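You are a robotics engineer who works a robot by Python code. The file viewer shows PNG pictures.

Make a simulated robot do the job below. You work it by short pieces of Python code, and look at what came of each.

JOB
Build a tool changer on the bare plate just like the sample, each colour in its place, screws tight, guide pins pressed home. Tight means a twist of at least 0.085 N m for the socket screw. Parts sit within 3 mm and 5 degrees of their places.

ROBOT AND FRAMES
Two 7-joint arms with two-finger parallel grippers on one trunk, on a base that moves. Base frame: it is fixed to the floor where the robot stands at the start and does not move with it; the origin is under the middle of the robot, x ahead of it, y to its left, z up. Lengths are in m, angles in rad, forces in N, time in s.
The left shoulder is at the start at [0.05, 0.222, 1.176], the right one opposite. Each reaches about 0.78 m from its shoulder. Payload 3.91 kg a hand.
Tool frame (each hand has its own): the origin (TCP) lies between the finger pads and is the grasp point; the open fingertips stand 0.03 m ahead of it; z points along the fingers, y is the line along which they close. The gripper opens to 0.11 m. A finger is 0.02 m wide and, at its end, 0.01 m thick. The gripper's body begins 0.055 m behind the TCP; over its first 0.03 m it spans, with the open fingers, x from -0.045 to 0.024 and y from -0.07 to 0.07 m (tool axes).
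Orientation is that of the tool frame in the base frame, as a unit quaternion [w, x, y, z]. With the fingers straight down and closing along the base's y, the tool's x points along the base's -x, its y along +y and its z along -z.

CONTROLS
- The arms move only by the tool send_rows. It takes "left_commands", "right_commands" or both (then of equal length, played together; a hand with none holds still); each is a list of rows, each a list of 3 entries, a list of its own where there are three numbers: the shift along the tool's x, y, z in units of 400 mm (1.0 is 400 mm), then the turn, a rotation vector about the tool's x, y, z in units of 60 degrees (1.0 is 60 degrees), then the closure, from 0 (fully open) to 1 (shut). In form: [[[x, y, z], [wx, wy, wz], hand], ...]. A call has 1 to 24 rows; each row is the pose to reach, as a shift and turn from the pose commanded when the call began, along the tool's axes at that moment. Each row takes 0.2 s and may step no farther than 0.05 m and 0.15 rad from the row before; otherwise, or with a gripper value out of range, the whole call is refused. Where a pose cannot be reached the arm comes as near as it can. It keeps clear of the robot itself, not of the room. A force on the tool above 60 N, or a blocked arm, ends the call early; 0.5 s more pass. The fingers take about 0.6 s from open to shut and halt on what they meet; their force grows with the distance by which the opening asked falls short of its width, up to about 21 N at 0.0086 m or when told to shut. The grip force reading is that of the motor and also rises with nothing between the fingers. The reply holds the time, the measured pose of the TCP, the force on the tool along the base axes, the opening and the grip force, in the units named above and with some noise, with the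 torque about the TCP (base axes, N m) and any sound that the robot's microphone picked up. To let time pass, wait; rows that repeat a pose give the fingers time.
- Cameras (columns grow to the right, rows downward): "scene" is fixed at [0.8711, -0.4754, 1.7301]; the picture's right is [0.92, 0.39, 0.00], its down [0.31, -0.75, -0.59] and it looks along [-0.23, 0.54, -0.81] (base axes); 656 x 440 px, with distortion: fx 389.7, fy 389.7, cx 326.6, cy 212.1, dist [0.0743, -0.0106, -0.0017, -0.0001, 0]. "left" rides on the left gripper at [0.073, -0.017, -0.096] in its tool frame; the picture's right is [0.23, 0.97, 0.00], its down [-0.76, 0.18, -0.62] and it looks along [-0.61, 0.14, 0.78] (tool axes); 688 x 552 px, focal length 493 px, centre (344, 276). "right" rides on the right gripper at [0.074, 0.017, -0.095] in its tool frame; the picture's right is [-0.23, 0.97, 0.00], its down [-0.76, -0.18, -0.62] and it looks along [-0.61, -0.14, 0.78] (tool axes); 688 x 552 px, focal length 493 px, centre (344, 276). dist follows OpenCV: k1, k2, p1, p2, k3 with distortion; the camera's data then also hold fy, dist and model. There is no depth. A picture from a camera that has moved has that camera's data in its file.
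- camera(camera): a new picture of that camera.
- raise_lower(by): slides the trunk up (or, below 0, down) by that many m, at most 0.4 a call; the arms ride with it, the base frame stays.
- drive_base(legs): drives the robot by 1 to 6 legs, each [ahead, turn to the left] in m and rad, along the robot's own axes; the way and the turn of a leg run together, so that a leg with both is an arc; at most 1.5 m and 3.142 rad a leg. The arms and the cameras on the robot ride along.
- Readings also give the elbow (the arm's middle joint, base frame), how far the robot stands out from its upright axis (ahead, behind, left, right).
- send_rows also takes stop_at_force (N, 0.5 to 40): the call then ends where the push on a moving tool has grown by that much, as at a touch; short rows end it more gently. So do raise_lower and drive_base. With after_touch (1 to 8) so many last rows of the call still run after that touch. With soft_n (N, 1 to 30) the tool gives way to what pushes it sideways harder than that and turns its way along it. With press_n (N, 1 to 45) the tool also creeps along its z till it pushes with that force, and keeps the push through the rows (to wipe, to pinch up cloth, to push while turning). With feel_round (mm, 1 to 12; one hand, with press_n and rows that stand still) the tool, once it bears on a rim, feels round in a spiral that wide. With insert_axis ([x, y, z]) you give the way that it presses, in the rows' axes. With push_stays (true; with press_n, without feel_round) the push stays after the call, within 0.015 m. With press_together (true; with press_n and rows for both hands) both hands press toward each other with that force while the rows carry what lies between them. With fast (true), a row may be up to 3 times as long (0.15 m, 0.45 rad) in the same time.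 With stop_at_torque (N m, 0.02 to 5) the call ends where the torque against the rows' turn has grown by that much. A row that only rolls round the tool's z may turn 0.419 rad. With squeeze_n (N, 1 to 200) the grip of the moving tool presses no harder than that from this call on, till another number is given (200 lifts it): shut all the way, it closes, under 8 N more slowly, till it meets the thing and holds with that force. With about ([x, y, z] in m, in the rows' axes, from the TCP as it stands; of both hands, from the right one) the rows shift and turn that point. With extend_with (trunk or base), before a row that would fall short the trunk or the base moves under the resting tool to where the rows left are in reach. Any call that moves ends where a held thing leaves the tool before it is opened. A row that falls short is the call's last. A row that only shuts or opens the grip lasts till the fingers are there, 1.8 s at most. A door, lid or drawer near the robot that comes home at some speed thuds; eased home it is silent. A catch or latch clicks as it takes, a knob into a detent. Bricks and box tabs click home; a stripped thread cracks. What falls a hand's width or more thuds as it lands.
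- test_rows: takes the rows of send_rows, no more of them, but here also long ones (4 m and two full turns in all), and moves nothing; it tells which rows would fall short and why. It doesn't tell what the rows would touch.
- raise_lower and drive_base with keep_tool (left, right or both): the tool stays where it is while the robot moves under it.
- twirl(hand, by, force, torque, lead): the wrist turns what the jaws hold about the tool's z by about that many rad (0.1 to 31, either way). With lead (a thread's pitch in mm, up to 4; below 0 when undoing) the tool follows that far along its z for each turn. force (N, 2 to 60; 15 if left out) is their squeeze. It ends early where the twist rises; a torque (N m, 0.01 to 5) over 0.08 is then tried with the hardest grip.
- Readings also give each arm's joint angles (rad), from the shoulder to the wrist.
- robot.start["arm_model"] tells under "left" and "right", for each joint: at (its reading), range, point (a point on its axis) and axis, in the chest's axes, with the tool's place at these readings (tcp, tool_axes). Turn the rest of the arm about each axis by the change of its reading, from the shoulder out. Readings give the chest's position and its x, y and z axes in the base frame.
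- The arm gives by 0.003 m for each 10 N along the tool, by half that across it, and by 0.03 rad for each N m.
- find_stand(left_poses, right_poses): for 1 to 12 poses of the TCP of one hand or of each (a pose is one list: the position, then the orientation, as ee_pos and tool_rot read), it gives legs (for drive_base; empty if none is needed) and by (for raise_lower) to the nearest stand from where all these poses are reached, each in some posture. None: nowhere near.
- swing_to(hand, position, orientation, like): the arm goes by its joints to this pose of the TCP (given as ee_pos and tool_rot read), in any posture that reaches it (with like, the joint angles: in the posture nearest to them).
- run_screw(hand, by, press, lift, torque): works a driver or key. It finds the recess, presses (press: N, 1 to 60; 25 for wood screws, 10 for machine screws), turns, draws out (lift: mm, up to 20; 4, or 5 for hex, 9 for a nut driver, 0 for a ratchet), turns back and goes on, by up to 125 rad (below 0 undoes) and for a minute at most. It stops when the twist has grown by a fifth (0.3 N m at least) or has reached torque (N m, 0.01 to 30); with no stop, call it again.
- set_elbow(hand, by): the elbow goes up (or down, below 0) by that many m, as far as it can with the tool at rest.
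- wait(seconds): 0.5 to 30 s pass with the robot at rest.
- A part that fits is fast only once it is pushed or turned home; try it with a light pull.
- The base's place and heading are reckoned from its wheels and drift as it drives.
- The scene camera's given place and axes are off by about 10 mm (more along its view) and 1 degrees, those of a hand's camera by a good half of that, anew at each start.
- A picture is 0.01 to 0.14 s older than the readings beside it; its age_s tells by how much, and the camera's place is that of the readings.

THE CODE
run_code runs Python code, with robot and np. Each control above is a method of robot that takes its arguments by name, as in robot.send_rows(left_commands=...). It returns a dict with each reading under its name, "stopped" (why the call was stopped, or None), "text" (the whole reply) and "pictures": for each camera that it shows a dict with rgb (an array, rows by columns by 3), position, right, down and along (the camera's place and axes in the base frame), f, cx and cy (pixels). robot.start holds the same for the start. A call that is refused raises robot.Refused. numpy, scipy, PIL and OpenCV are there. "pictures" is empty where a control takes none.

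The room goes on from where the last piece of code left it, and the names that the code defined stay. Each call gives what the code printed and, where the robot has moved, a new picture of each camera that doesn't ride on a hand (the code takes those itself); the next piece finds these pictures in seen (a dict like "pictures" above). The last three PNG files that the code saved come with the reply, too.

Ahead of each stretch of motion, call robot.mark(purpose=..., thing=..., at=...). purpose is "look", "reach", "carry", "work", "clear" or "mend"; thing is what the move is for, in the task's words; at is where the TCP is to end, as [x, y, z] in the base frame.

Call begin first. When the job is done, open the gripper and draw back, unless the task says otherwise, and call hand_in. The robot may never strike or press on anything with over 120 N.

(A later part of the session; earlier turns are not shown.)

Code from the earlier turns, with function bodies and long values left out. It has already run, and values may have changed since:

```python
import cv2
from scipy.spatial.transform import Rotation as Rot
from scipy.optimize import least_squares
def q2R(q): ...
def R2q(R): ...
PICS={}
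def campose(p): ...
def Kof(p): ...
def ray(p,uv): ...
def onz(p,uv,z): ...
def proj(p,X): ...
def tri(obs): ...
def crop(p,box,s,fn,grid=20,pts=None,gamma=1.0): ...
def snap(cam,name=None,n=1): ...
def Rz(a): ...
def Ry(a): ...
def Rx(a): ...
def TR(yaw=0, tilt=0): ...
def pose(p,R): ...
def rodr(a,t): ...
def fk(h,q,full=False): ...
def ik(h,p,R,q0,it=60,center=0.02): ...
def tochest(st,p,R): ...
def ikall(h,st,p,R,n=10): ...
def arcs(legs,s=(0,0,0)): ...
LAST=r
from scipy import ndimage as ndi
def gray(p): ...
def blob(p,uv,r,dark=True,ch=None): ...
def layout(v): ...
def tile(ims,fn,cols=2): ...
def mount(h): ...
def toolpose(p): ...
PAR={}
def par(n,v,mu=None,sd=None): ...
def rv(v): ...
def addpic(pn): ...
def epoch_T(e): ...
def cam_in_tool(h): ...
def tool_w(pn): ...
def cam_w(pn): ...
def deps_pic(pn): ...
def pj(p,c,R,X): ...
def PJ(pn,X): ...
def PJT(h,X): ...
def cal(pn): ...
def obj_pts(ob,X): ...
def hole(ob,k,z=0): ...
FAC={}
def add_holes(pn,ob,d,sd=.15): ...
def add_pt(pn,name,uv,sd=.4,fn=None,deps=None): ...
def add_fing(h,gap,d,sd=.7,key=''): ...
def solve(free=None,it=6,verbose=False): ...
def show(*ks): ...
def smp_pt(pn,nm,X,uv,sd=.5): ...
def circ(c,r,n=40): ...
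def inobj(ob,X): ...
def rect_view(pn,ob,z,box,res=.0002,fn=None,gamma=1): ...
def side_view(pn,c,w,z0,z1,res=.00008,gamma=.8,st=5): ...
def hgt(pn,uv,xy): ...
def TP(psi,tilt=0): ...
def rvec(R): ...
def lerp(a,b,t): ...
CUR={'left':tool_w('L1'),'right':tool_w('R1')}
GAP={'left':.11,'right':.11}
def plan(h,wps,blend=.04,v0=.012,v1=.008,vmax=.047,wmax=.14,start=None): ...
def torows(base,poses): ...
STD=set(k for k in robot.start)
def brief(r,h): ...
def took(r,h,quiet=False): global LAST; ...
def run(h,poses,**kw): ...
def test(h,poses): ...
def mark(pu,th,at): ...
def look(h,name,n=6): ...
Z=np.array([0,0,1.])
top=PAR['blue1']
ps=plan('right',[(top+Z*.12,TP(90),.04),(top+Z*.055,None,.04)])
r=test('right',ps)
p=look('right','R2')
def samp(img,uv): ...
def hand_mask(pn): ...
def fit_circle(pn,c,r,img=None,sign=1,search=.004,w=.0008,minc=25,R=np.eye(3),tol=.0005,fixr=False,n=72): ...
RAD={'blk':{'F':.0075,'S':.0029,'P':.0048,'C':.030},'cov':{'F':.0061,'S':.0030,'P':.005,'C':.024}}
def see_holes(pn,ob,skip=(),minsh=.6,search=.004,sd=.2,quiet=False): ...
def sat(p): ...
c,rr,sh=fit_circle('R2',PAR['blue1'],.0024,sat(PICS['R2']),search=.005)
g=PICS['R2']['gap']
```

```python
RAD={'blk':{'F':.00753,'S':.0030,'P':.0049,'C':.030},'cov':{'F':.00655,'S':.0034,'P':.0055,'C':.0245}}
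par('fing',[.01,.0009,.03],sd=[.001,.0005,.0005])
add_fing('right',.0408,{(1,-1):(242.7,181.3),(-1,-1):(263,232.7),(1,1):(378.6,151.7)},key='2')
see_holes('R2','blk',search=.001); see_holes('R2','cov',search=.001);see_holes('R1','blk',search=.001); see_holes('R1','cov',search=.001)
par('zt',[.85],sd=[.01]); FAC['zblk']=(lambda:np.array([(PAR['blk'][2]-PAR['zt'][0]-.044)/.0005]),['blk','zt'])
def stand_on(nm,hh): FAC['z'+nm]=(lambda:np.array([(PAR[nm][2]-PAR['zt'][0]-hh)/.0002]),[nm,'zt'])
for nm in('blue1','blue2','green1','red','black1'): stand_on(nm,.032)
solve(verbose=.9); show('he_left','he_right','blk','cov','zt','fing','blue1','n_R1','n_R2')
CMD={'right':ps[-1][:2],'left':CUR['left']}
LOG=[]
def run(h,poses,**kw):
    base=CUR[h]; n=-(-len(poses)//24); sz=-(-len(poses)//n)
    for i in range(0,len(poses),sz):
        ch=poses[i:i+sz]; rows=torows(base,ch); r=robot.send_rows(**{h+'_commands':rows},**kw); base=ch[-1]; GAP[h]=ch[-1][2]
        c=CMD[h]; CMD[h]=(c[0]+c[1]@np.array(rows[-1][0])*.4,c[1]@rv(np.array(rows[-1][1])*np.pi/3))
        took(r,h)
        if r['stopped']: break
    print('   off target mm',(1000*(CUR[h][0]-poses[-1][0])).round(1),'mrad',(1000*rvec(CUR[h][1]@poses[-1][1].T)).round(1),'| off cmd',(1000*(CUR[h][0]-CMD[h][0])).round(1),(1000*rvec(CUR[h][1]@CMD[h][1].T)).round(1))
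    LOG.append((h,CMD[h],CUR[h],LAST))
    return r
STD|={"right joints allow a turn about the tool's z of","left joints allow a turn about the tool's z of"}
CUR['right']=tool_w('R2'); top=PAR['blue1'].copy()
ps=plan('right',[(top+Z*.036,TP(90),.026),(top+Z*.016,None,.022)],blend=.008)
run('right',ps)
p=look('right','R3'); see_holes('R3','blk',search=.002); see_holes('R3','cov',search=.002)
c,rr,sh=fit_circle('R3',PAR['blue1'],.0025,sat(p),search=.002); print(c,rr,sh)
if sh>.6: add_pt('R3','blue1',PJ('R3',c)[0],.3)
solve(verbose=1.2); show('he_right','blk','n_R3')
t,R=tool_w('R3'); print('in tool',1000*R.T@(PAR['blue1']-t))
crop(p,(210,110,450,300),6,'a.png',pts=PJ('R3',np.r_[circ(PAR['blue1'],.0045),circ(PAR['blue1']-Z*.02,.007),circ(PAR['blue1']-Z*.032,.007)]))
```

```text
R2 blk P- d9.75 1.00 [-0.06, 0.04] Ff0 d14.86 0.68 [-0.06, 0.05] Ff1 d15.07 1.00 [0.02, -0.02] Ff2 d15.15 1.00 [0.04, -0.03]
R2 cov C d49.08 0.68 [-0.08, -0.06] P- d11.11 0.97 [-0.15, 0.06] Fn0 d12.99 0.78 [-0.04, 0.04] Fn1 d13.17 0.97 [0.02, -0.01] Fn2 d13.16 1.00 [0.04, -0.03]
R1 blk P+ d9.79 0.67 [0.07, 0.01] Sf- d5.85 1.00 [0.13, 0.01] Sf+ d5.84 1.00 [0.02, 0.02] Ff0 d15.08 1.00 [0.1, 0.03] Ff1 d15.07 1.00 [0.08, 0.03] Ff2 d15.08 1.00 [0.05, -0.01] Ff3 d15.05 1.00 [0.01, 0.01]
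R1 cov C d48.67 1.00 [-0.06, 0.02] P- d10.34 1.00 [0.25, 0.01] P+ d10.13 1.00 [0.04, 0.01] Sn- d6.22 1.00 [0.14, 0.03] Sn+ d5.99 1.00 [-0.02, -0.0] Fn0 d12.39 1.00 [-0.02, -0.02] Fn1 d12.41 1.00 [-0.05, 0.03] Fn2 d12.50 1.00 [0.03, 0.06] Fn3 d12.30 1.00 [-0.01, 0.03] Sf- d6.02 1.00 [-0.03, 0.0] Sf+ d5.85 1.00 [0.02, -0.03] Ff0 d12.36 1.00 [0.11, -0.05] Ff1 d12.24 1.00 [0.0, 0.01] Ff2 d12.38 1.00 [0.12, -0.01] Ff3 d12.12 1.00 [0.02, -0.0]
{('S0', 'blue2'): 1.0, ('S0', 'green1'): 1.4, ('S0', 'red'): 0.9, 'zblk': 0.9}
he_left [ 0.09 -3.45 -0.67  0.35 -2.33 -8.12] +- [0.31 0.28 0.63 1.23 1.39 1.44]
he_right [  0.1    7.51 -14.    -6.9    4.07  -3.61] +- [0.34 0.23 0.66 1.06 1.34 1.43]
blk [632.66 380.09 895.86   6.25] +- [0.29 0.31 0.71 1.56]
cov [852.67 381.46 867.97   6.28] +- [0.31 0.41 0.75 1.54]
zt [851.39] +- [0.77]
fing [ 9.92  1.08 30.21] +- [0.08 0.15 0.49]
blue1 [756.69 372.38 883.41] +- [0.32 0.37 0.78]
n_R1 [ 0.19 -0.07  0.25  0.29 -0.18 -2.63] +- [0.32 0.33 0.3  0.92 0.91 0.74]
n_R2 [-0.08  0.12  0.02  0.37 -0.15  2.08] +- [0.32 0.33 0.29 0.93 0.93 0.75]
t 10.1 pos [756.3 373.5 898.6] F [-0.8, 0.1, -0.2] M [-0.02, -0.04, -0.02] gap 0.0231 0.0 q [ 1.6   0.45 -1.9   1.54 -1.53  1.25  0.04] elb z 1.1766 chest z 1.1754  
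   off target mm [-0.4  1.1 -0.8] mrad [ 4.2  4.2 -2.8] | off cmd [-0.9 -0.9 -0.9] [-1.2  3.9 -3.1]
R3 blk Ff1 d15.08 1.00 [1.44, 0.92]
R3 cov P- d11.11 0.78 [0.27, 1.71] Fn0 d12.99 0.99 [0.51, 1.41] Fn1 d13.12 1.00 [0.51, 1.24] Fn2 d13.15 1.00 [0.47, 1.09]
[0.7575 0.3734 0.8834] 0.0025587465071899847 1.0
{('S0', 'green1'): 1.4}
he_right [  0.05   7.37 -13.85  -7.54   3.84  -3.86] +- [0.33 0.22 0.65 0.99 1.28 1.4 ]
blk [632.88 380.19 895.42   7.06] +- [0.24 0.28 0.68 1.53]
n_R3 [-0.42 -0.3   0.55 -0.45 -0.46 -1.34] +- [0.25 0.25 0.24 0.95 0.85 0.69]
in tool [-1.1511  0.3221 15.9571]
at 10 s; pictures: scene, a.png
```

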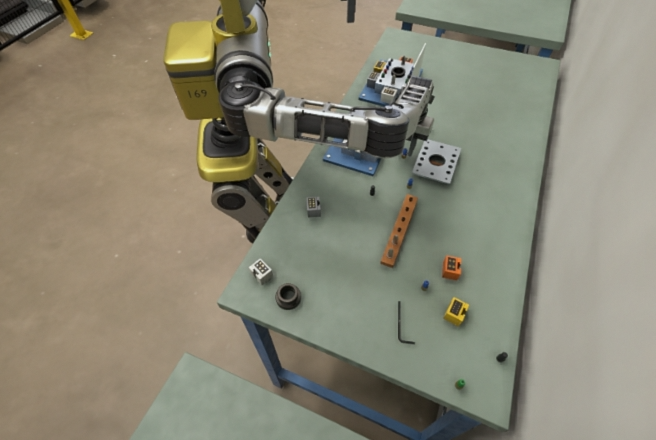

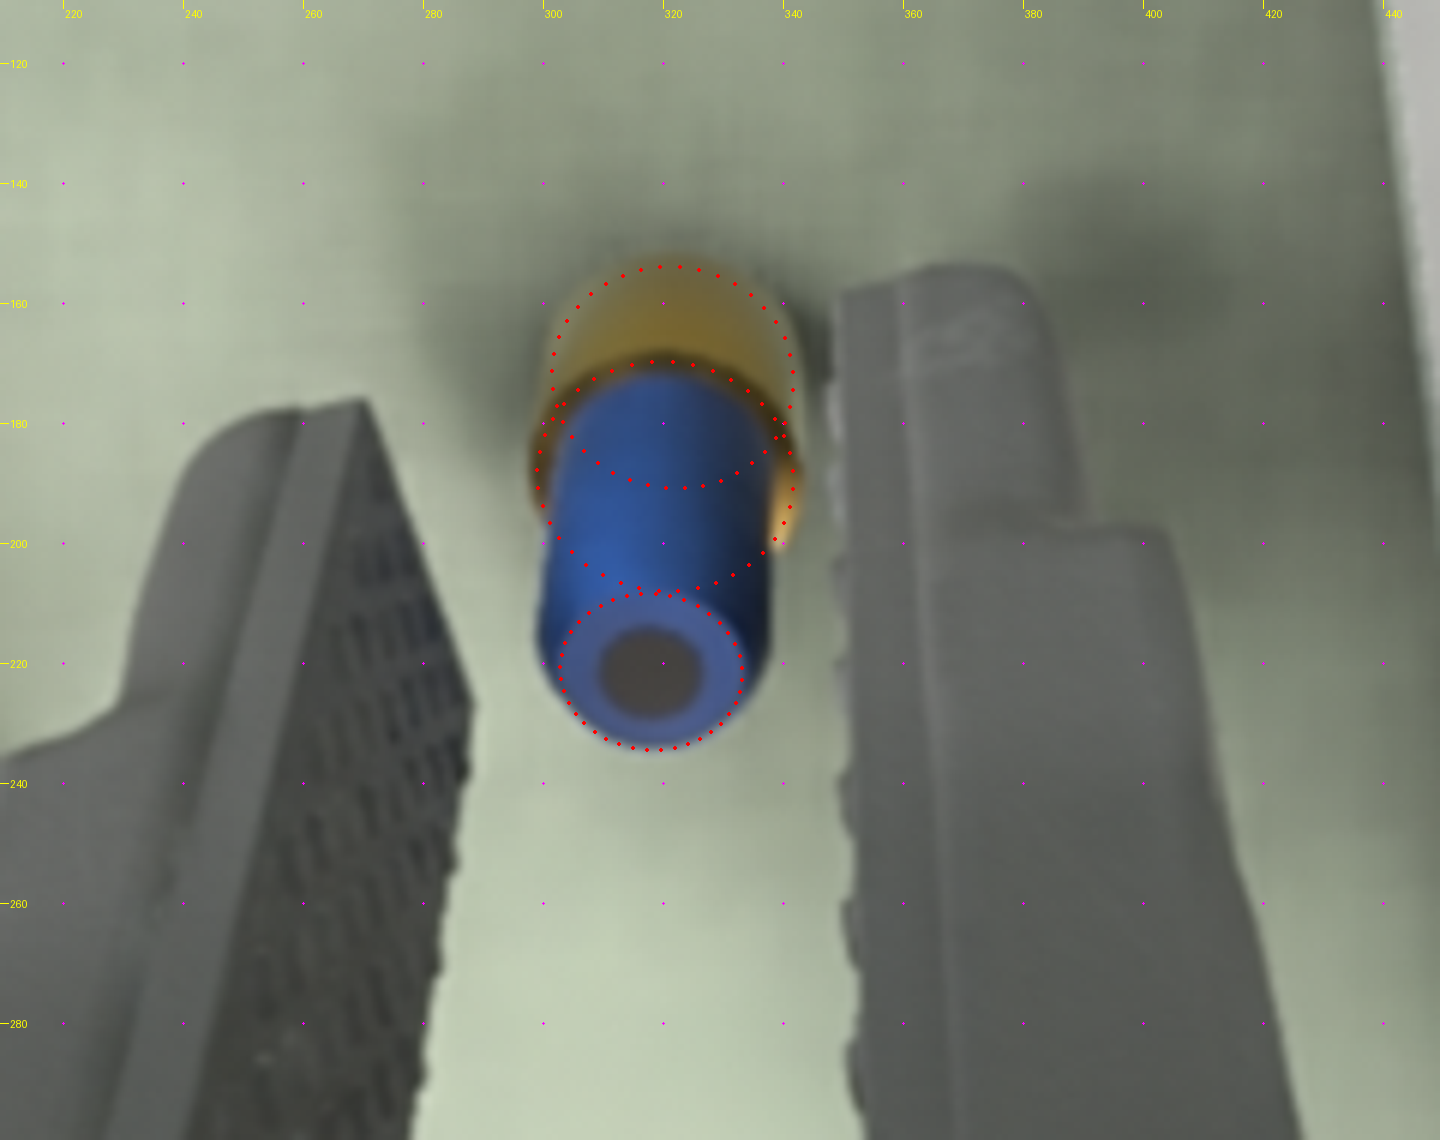

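```python
def grip(h,g=0,**kw): return run(h,[(*CUR[h],g)],**kw)
NP=[3]
def nlook(h,n=5):
    NP[0]+=1; pn=h[0].upper()+str(NP[0]); look(h,pn,n); return pn
def locate(h,obs=('blk','cov'),skip={},full=False,search=.0025,quiet=True,minsh=.6):
    pn=nlook(h); k=0
    for ob in obs: k+=len(see_holes(pn,ob,skip.get(ob,()),search=search,quiet=quiet,minsh=minsh))
    solve(None if full else ['n_'+pn],it=4); CUR[h]=tool_w(pn)
    print(pn,k,'holes rms',[round(float(np.sqrt(np.mean(FAC[(pn,ob)][0]()**2))),1) for ob in obs if (pn,ob) in FAC],'n',(1000*PAR['n_'+pn]).round(2),'| true-cmd',(1000*(CUR[h][0]-CMD[h][0])).round(2),(1000*rvec(CUR[h][1]@CMD[h][1].T)).round(1))
    return pn
CUR['right']=tool_w('R3')
grip('right')
pn=locate('right')
c,rr,sh=fit_circle(pn,PAR['blue1'],.0025,sat(PICS[pn]),search=.002,minc=15); t,R=CUR['right']; print(c,rr,sh,1000*R.T@(c-t))
HELD=dict(top=R.T@(c-t),ax=R.T@Z)
def fit_outline(h,top,ax):
    e1=np.cross([0,1,0],ax); e1/=np.linalg.norm(e1); B=np.array([e1,np.cross(ax,e1),ax])
    return PJT(h,np.vstack([top+circ((0,0,-d),r)@B for d,r in((0,.0045),(.02,.0072),(.032,.0072))]))
a=crop(PICS[pn],(250,130,400,270),5,None,pts=fit_outline('right',**HELD))
def held_pose(R,pt_tool,pt_world): return np.array(pt_world)-R@pt_tool
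R=TP(90); tgt=held_pose(R,HELD['top'],hole('blk','Ff3',.032+.005))
mark('carry','blue air fitting',tgt-Z*.017)
run('right',plan('right',[(t+Z*.075,R),(tgt+Z*.025,R),(tgt,R)],blend=.025))
pn=locate('right',full=True,quiet=False); show('he_right','blk')
b=crop(PICS[pn],(250,130,400,270),5,None,pts=np.r_[fit_outline('right',**HELD),PJ(pn,circ(hole('blk','Ff3'),.0075))]); tile([a,b],'a.png')
crop(PICS[pn],(0,0,688,400),1.5,'b.png',0)
t,R=CUR['right']; print('foot - hole',1000*(t+R@(HELD['top']-.032*HELD['ax'])-hole('blk','Ff3')))
```

```text
t 10.6 pos [756.7 373.6 898.5] F [-1.0, -0.3, -0.9] M [0.0, -0.02, -0.03] gap 0.0105 21.8 q [ 1.6   0.45 -1.9   1.53 -1.53  1.25  0.04] elb z 1.1777 chest z 1.1754  ['left_mean force: [0.37, -0.22, -0.22]', 'right_mean force: [0.21, -0.01, 0.15]']
   off target mm [ 0.1 -0.1 -0.5] mrad [1.2 0.8 2.1] | off cmd [-0.5 -0.8 -1. ] [-1.2  3.9 -3.1]
R4 5 holes rms [0.5, 0.2] n [-0.38 -0.27  0.64 -0.42 -0.73 -1.54] | true-cmd [-0.12 -0.59 -0.49] [-2.3  2.7 -5.5]
[0.7577 0.3746 0.8831] 0.0025 0 [ 0.7096  0.6628 15.8929]
t 12.4 pos [673.9 416.6 952.8] F [0.4, 1.2, 7.1] M [-0.03, 0.01, 0.02] gap 0.0104 21.2 q [ 1.7   0.3  -1.84  1.66 -1.46  1.33  0.29] elb z 1.2093 chest z 1.1763  
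   off target mm [-0.1  0.8  4.5] mrad [ 1.4 -1.4  2.8] | off cmd [0.2 0.8 4.1] [-0.9  1.3 -2.7]
R5 blk P+ d10.12 1.00 [0.3, -0.45] Sn+ d6.25 1.00 [0.17, -0.48] Fn1 d15.08 1.00 [0.26, -0.72] Fn2 d15.16 1.00 [0.22, -0.64] Fn3 d15.23 1.00 [0.18, -0.57] Sf+ d6.39 1.00 [0.5, -0.42]
R5 cov Sn- d6.82 1.00 [1.12, -0.46] Fn0 d13.11 0.97 [1.13, -0.51] Fn1 d13.13 0.99 [1.07, -0.4] Fn2 d13.15 0.69 [1.02, -0.34]
R5 10 holes rms [0.2, 0.3] n [-0.41  0.21 -0.64 -0.1   0.22 -0.64] | true-cmd [-0.38  0.84  3.87] [-1.9  0.6 -2.4]
he_right [  0.06   7.38 -13.79  -7.47   3.56  -3.63] +- [0.29 0.19 0.63 0.82 1.05 1.34]
blk [633.05 380.15 895.38   7.28] +- [0.19 0.24 0.65 1.42]
foot - hole [-0.5985  0.8064  9.2798]
at 12 s; pictures: scene, a.png, b.png
```

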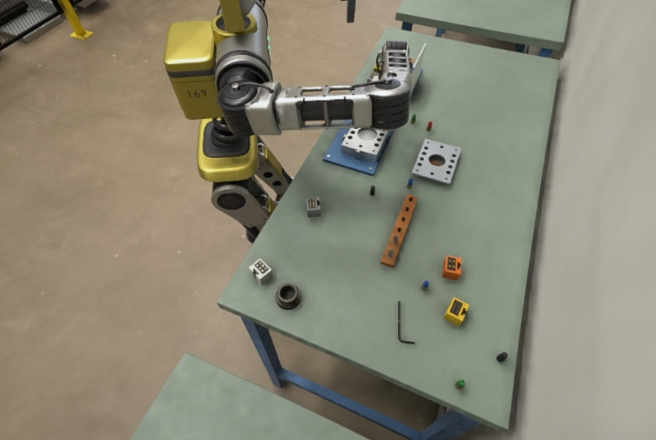

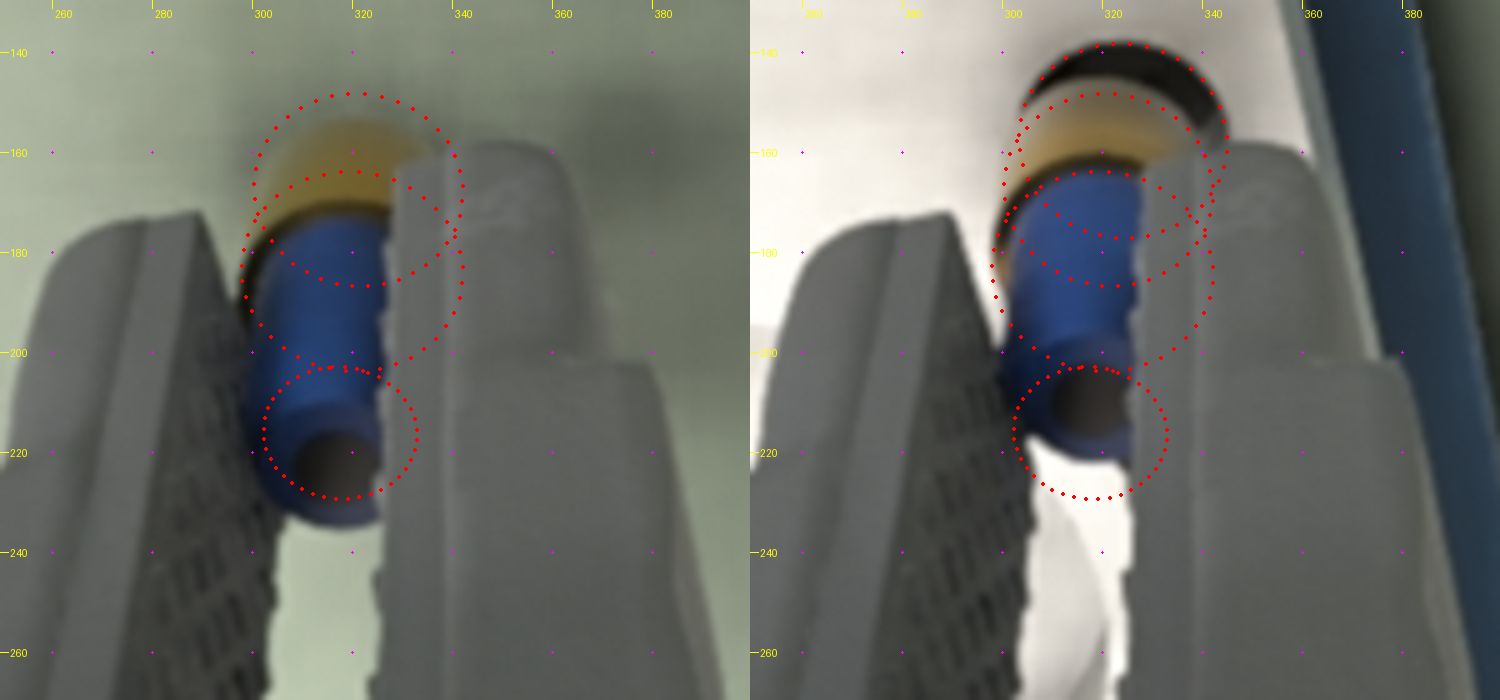

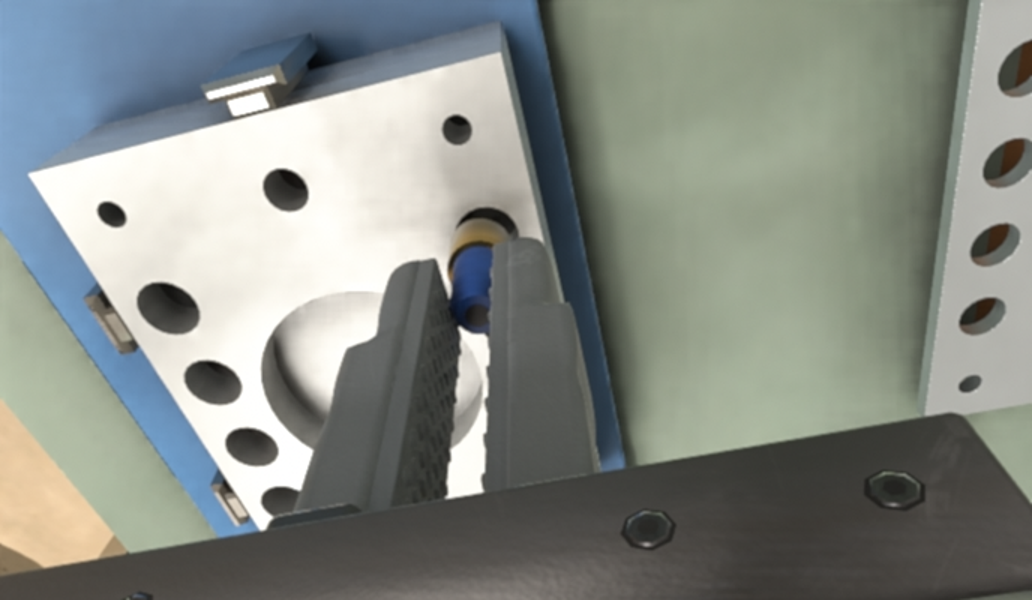

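```python
r=robot.wait(seconds=.5); took(r,'right')
pn=locate('right',full=True,quiet=False)
b=crop(PICS[pn],(280,125,370,245),9,None,gamma=.6);a=crop(PICS['R4'],(280,125,370,245),9,None,gamma=.6); tile([a,b],'a.png')
```

```text
t 12.9 pos [673.9 416.6 952.8] F [-0.8, -0.2, 5.6] M [0.0, 0.02, 0.0] gap 0.0104 21.1 q [ 1.7   0.3  -1.84  1.66 -1.47  1.33  0.3 ] elb z 1.2093 chest z 1.1762  ['left_mean force: [-0.05, 0.23, -0.01]', 'right_mean force: [0.15, 0.5, 7.11]']
R6 blk P+ d10.11 1.00 [0.28, -0.41] Sn+ d6.27 1.00 [0.19, -0.4] Fn1 d15.05 1.00 [0.2, -0.68] Fn2 d15.15 1.00 [0.18, -0.59] Fn3 d15.24 1.00 [0.17, -0.5] Sf+ d6.39 1.00 [0.46, -0.39]
R6 cov Sn- d6.84 1.00 [1.13, -0.74] Fn0 d13.10 1.00 [1.13, -0.69] Fn1 d13.16 1.00 [1.07, -0.58] Fn2 d13.20 0.71 [1.04, -0.48]
R6 10 holes rms [0.1, 0.2] n [-0.44  0.14 -0.55  0.16  0.5  -0.5 ] | true-cmd [-0.39  0.79  3.95] [-1.5 -0.8 -2.3]
at 13 s; pictures: scene, a.png
```

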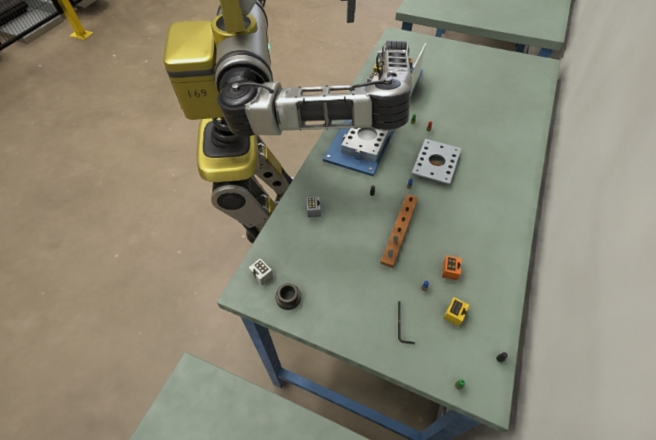

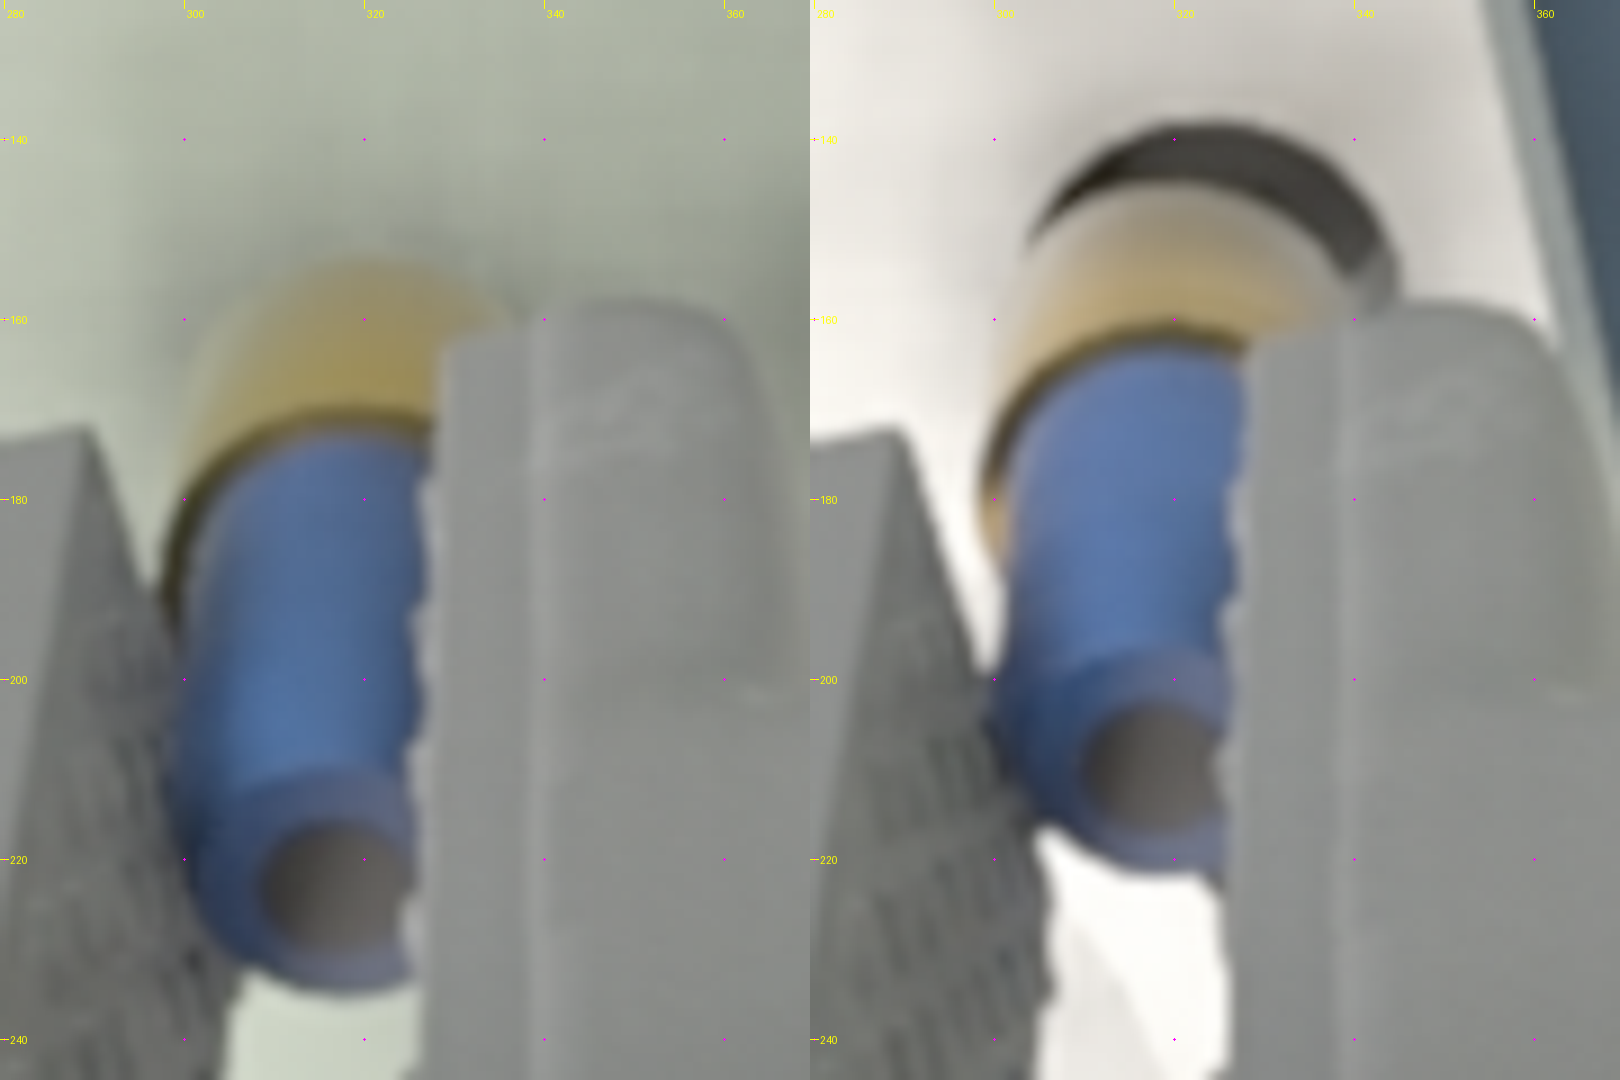

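```python
def ray_tool(h,uv):
    t,M=cam_in_tool(h); v=M@np.array([(uv[0]-344)/493.1,(uv[1]-276)/493.1,1]); return t,v/np.linalg.norm(v)
for nm,uv in(('R4',(317.6,223.1)),('R6',(318.7,209.8))):
    t,v=ray_tool('right',uv)
    for z in(.016,.022,.025): print(nm,1000*(t+v*(z-t[2])/v[2]))
im=rect_view('R6','blk',0,(.028,.056,.022,.050),.00003,'a.png',gamma=.7)
p=cal('R6')
pts=np.array([inobj('blk',onz(p,uv,PAR['blk'][2])) for uv in[(305.3,150.5),(310,147),(315,144.9),(320,144.4),(325,144.8),(330,146.4),(335,150),(339,154.5)]])
s=least_squares(lambda c:np.linalg.norm(pts[:,:2]-c,axis=1)-.00725,[.042,.034]); print(s.x*1000,s.fun*1000)
```

```text
R4 [-1.5937  0.0656 16.    ]
R4 [-5.1841 -1.1087 22.    ]
R4 [-6.9794 -1.6958 25.    ]
R6 [ 2.728  1.542 16.   ]
R6 [-0.6546  0.4387 22.    ]
R6 [-2.3459 -0.113  25.    ]
[40.3884 34.3765] [ 0.0899  0.0021  0.0103 -0.0669 -0.0391  0.0081 -0.0351  0.1114]
at 13 s; pictures: a.png
```

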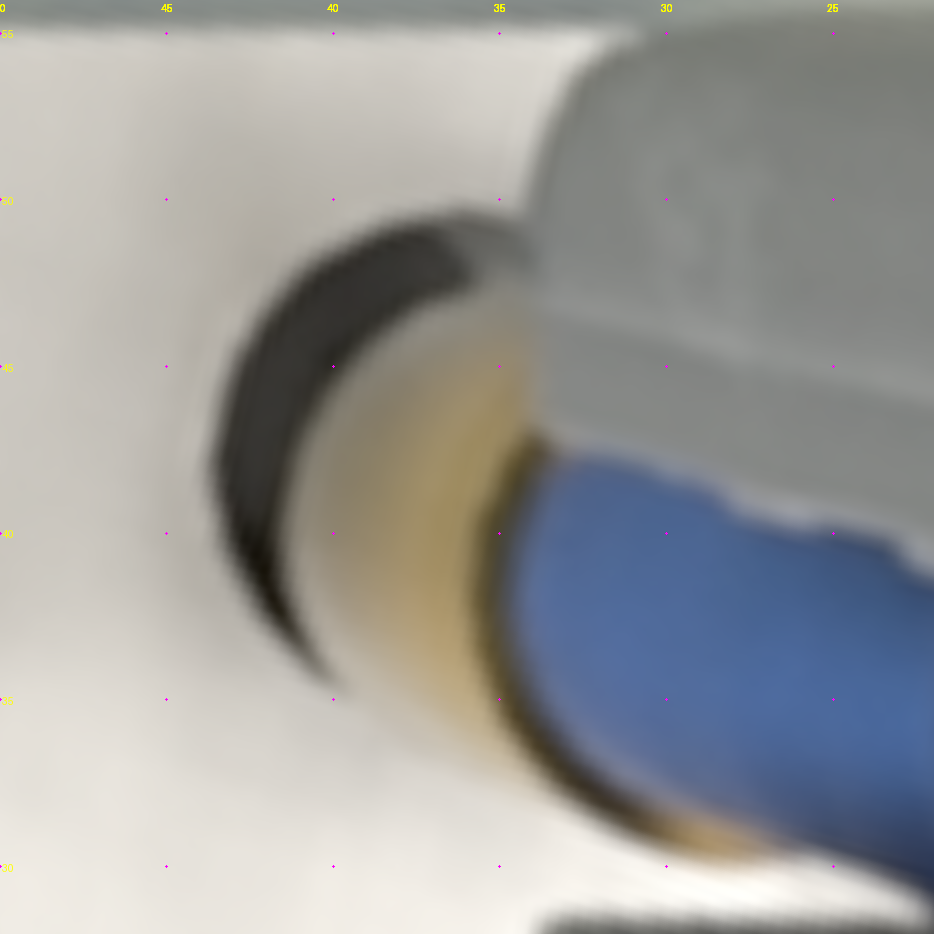

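```python
t,R=CUR['right']
run('right',[(t+[0,0,.004],R,0),(t+[.0016,.0016,.0045],R,0)])
pn=locate('right',full=True)
a=rect_view(pn,'blk',0,(.028,.056,.022,.050),.00004,None,gamma=.7);b=crop(PICS[pn],(280,125,370,245),6,None,gamma=.6); tile([a,b],'a.png')
print(1000*(CUR['right'][0]-tool_w('R6')[0]))
```

```text
t 13.8 pos [676.  417.6 952.9] F [0.8, -0.1, 0.1] M [0.05, 0.02, -0.03] gap 0.0104 21.4 q [ 1.7   0.3  -1.84  1.64 -1.46  1.34  0.28] elb z 1.2111 chest z 1.1761  
   off target mm [ 1.1 -0.6 -4.2] mrad [-2.2 -0.8 -0.4] | off cmd [ 0.7  0.2 -0.3] [-3.7 -1.6 -2.7]
R7 11 holes rms [0.1, 0.3] n [-0.41 -0.58  0.62 -0.19  0.74  0.08] | true-cmd [0.26 0.31 0.21] [-4.  -0.7 -2.3]
[2.1733 1.0003 0.8651]
at 14 s; pictures: scene, a.png
```

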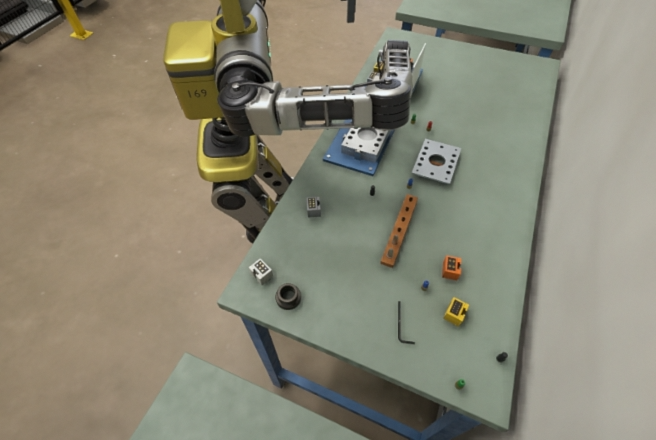

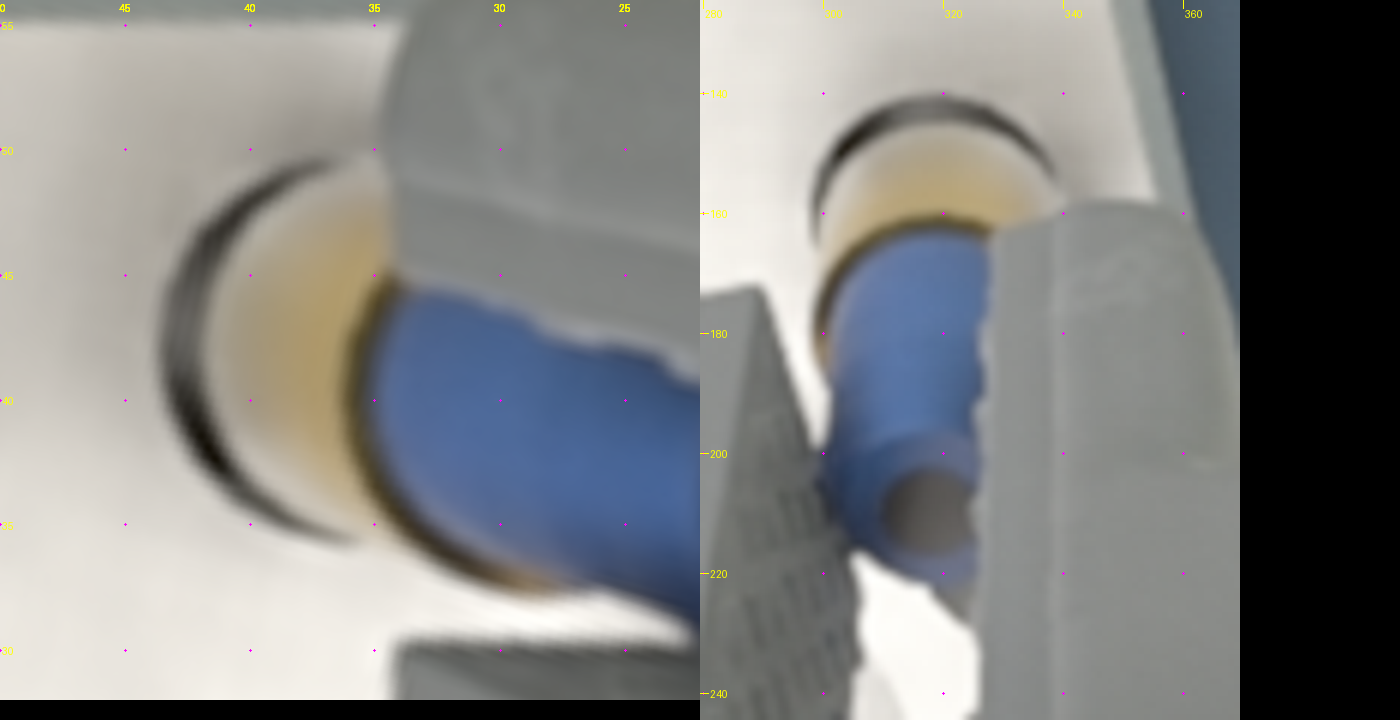

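```python
t,R=CUR['right']
r=run('right',[(t+[-.0005,.0008,0],R,0),(t+[-.0005,.0008,-.003],R,0),(t+[-.0005,.0008,-.008],R,0),(t+[-.0005,.0008,-.013],R,0)],stop_at_force=4)
pn=locate('right',full=True)
a=rect_view(pn,'blk',0,(.028,.056,.022,.050),.00004,None,gamma=.7);b=crop(PICS[pn],(280,125,370,245),6,None,gamma=.6); tile([a,b],'a.png')
print(1000*(CUR['right'][0]-tool_w('R6')[0]))
```

```text
t 15.0 pos [675.8 418.5 941.1] F [-0.4, -1.0, 0.0] M [-0.02, -0.02, -0.01] gap 0.0104 20.8 q [ 1.68  0.29 -1.85  1.64 -1.48  1.31  0.29] elb z 1.1993 chest z 1.1761  
   off target mm [0.7 0.  0.7] mrad [ 1.7  0.5 -0.4] | off cmd [1.  0.3 0.9] [-2.3 -0.2 -2.7]
R8 8 holes rms [0.2, 0.5] n [ 0.19  0.31 -0.45  0.09  0.01 -0.49] | true-cmd [ 0.4   0.47 -0.1 ] [-3.2 -0.1 -2.3]
[  1.8338   2.0679 -12.5063]
at 15 s; pictures: scene, a.png
```

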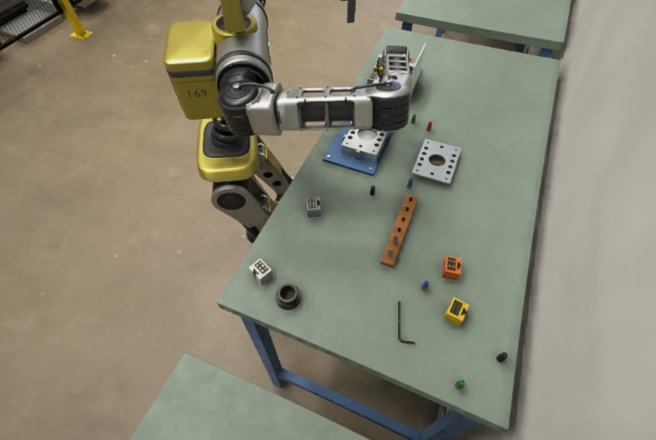

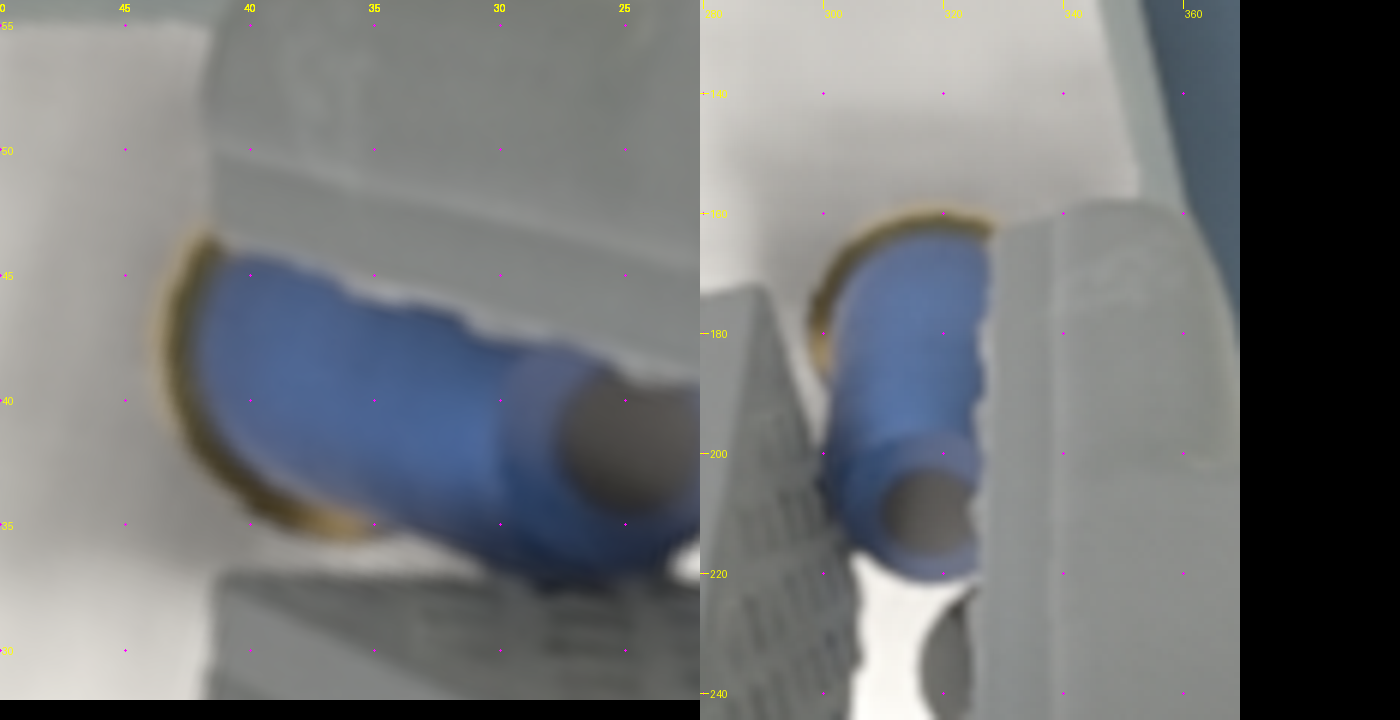

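```python
def sync(h,k=.5):
    c=CMD[h]; t,R=CUR[h]; CMD[h]=(c[0]+k*(t-c[0]),rv(k*rvec(R@c[1].T))@c[1]); CUR[h]=CMD[h]
def see_fit(pn,nm,search=.004):
    p=PICS[pn]
    c,rr,sh=fit_circle(pn,PAR[nm],.0025,sat(p),search=search,minc=20); print(nm,'seen',1000*(c-PAR[nm]),round(rr*1000,2),sh)
    if sh>.6: add_pt(pn,nm,PJ(pn,c)[0],.2); solve([nm],it=3)
    return sh
def fit_pts(pn,top): return PJ(pn,np.r_[circ(top,.0045),circ(top-Z*.02,.0072),circ(top-Z*.032,.0072)])
h='right'; sync(h,.8); t,R=CUR[h]
mark('clear','blue air fitting',t+Z*.04)
grip(h,.022); CUR[h]=CMD[h]
top=PAR['blue2'].copy(); mark('reach','blue air fitting',top+Z*.013)
run(h,plan(h,[(t+Z*.04,R,.024),(top+Z*.10,TP(70),.03),(top+Z*.047,None,.03)],blend=.025))
pn=locate(h,skip={'blk':['Ff3']},full=True); see_fit(pn,'blue2')
crop(PICS[pn],(0,0,688,400),2,'a.png',0,pts=fit_pts(pn,PAR['blue2']))
```

```text
t 15.6 pos [675.8 418.6 941.1] F [0.5, -0.1, 0.0] M [-0.01, 0.01, -0.02] gap 0.0215 0.1 q [ 1.68  0.29 -1.85  1.64 -1.48  1.31  0.29] elb z 1.1993 chest z 1.1761  ['left_mean force: [0.02, 0.21, -0.32]', 'right_mean force: [0.16, -0.22, 0.34]']
   off target mm [ 0.7 -0.   1. ] mrad [-2.6 -0.1 -0.9] | off cmd [ 0.7 -0.   1. ] [-2.6 -0.1 -0.9]
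t 18.0 pos [805.6 262.8 928.2] F [0.6, -0.8, 0.7] M [-0.01, 0.01, -0.02] gap 0.0308 0.1 q [ 1.68  0.81 -1.92  1.71 -1.52  1.3   0.19] elb z 1.1896 chest z 1.1754  
   off target mm [-0.6 -1.7 -1.7] mrad [3.8 5.1 0.9] | off cmd [-0.6 -1.7 -1.7] [3.8 5.1 0.9]
R9 0 holes rms [] n [0. 0. 0. 0. 0. 0.] | true-cmd [-0.57 -0.95 -2.05] [3.8 4.8 1.9]
blue2 seen [-1.2037 -0.0901  0.    ] 2.56 1.0
at 18 s; pictures: scene, a.png
```

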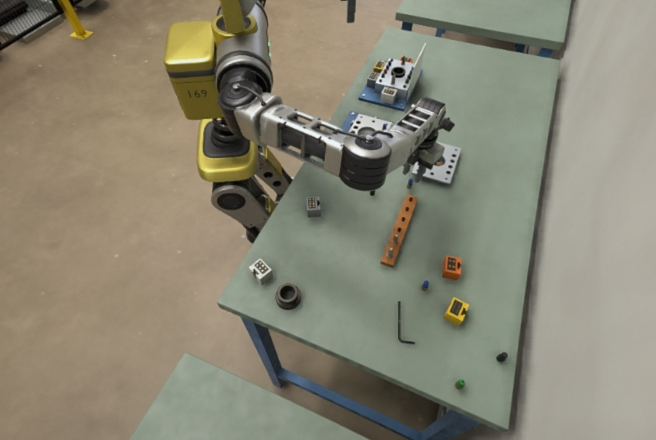

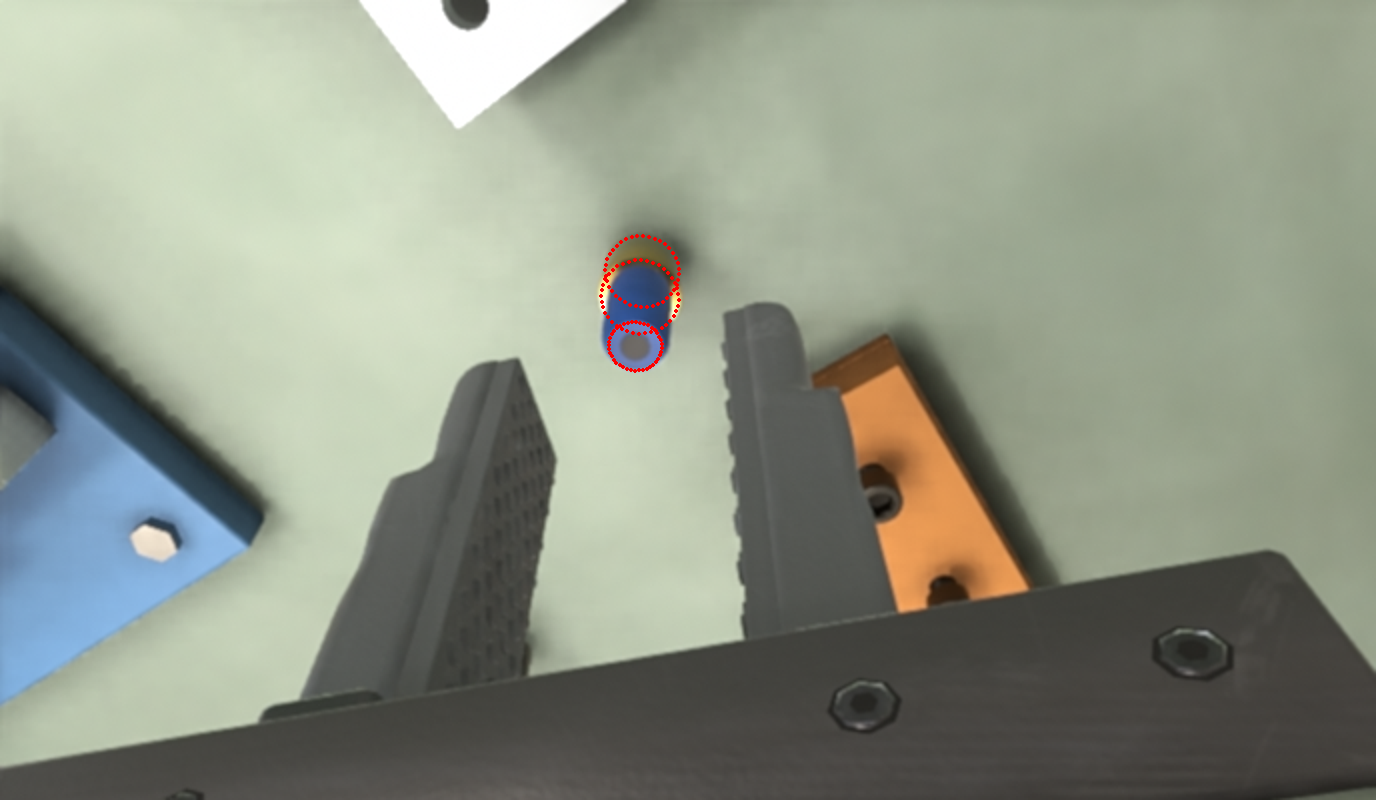

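```python
top=PAR['blue2'].copy(); R=TP(70)
run(h,plan(h,[(top+Z*.033,R,.024),(top+Z*.0135,None,.02)],blend=.006))
pn=locate(h,skip={'blk':['Ff3']}); c,rr,sh=fit_circle(pn,top,.0025,sat(PICS[pn]),search=.002,minc=15); t,R=CUR[h]; print(sh,1000*R.T@(c-t))
HELD=dict(top=R.T@(c-t),ax=R.T@Z); HELD['top'][1]=0
assert sh>.6 and np.abs((R.T@(c-t))[:2]).max()<.0025
grip(h); pn=nlook(h); a=crop(PICS[pn],(280,125,370,245),6,None,gamma=.6,pts=fit_outline(h,**HELD))
CUR[h]=CMD[h]; t=CUR[h][0]
R=TP(90); tgt=held_pose(R,HELD['top'],hole('blk','Ff2',.032+.016))
mark('carry','blue air fitting',tgt-Z*.028)
run(h,plan(h,[(t+Z*.085,None),(tgt+Z*.025,R),(tgt,R)],blend=[.04,.02],v0=.005,vmax=.035))
pn=locate(h,skip={'blk':['Ff3','Ff2']},full=True)
b=crop(PICS[pn],(280,125,370,245),6,None,gamma=.6,pts=fit_outline(h,**HELD)); tile([a,b],'a.png')
```

```text
t 19.0 pos [805.3 264.5 898. ] F [0.9, -0.1, 0.8] M [-0.01, 0.02, -0.02] gap 0.0216 0.1 q [ 1.64  0.78 -1.96  1.68 -1.57  1.23  0.21] elb z 1.1865 chest z 1.1774  
   off target mm [ 0.2 -0.   1.4] mrad [-2.6 -6.7  0.9] | off cmd [-0.5 -0.9 -0.7] [ 1.1 -1.9  2.7]
R10 1 holes rms [0.1] n [ 0.4  -0.49 -0.1  -0.13 -0.07 -0.15] | true-cmd [ 0.34 -0.59 -1.35] [ 0.6 -1.9  2.8]
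1.0 [ 0.1452 -0.4971 14.1972]
t 19.6 pos [805.5 264.5 897.7] F [-0.8, -0.1, -0.2] M [0.03, 0.01, 0.02] gap 0.0109 21.0 q [ 1.64  0.78 -1.96  1.68 -1.57  1.23  0.21] elb z 1.1865 chest z 1.1772  ['left_mean force: [0.39, -0.09, 0.22]', 'right_mean force: [0.23, -0.33, 0.45]']
   off target mm [-0.7 -0.3  0.4] mrad [ 0.5  0.1 -0.1] | off cmd [-0.3 -0.9 -1. ] [ 1.1 -1.9  2.7]
t 22.5 pos [675.5 390.  957.2] F [-0.2, -0.2, -0.4] M [-0.01, 0.0, -0.03] gap 0.0109 21.5 q [ 1.72  0.39 -1.84  1.76 -1.48  1.33  0.31] elb z 1.2139 chest z 1.1764  
   off target mm [ 0.4 -2.3 -0.3] mrad [ 2.8 -0.   1.4] | off cmd [ 0.4 -2.3 -0.3] [ 2.8 -0.   1.4]
R12 10 holes rms [0.2, 0.2] n [-0.08 -0.25  0.45 -0.09 -0.52 -1.74] | true-cmd [ 0.06 -1.43 -0.04] [ 2.6 -0.9 -0.9]
at 22 s; pictures: scene, a.png
```

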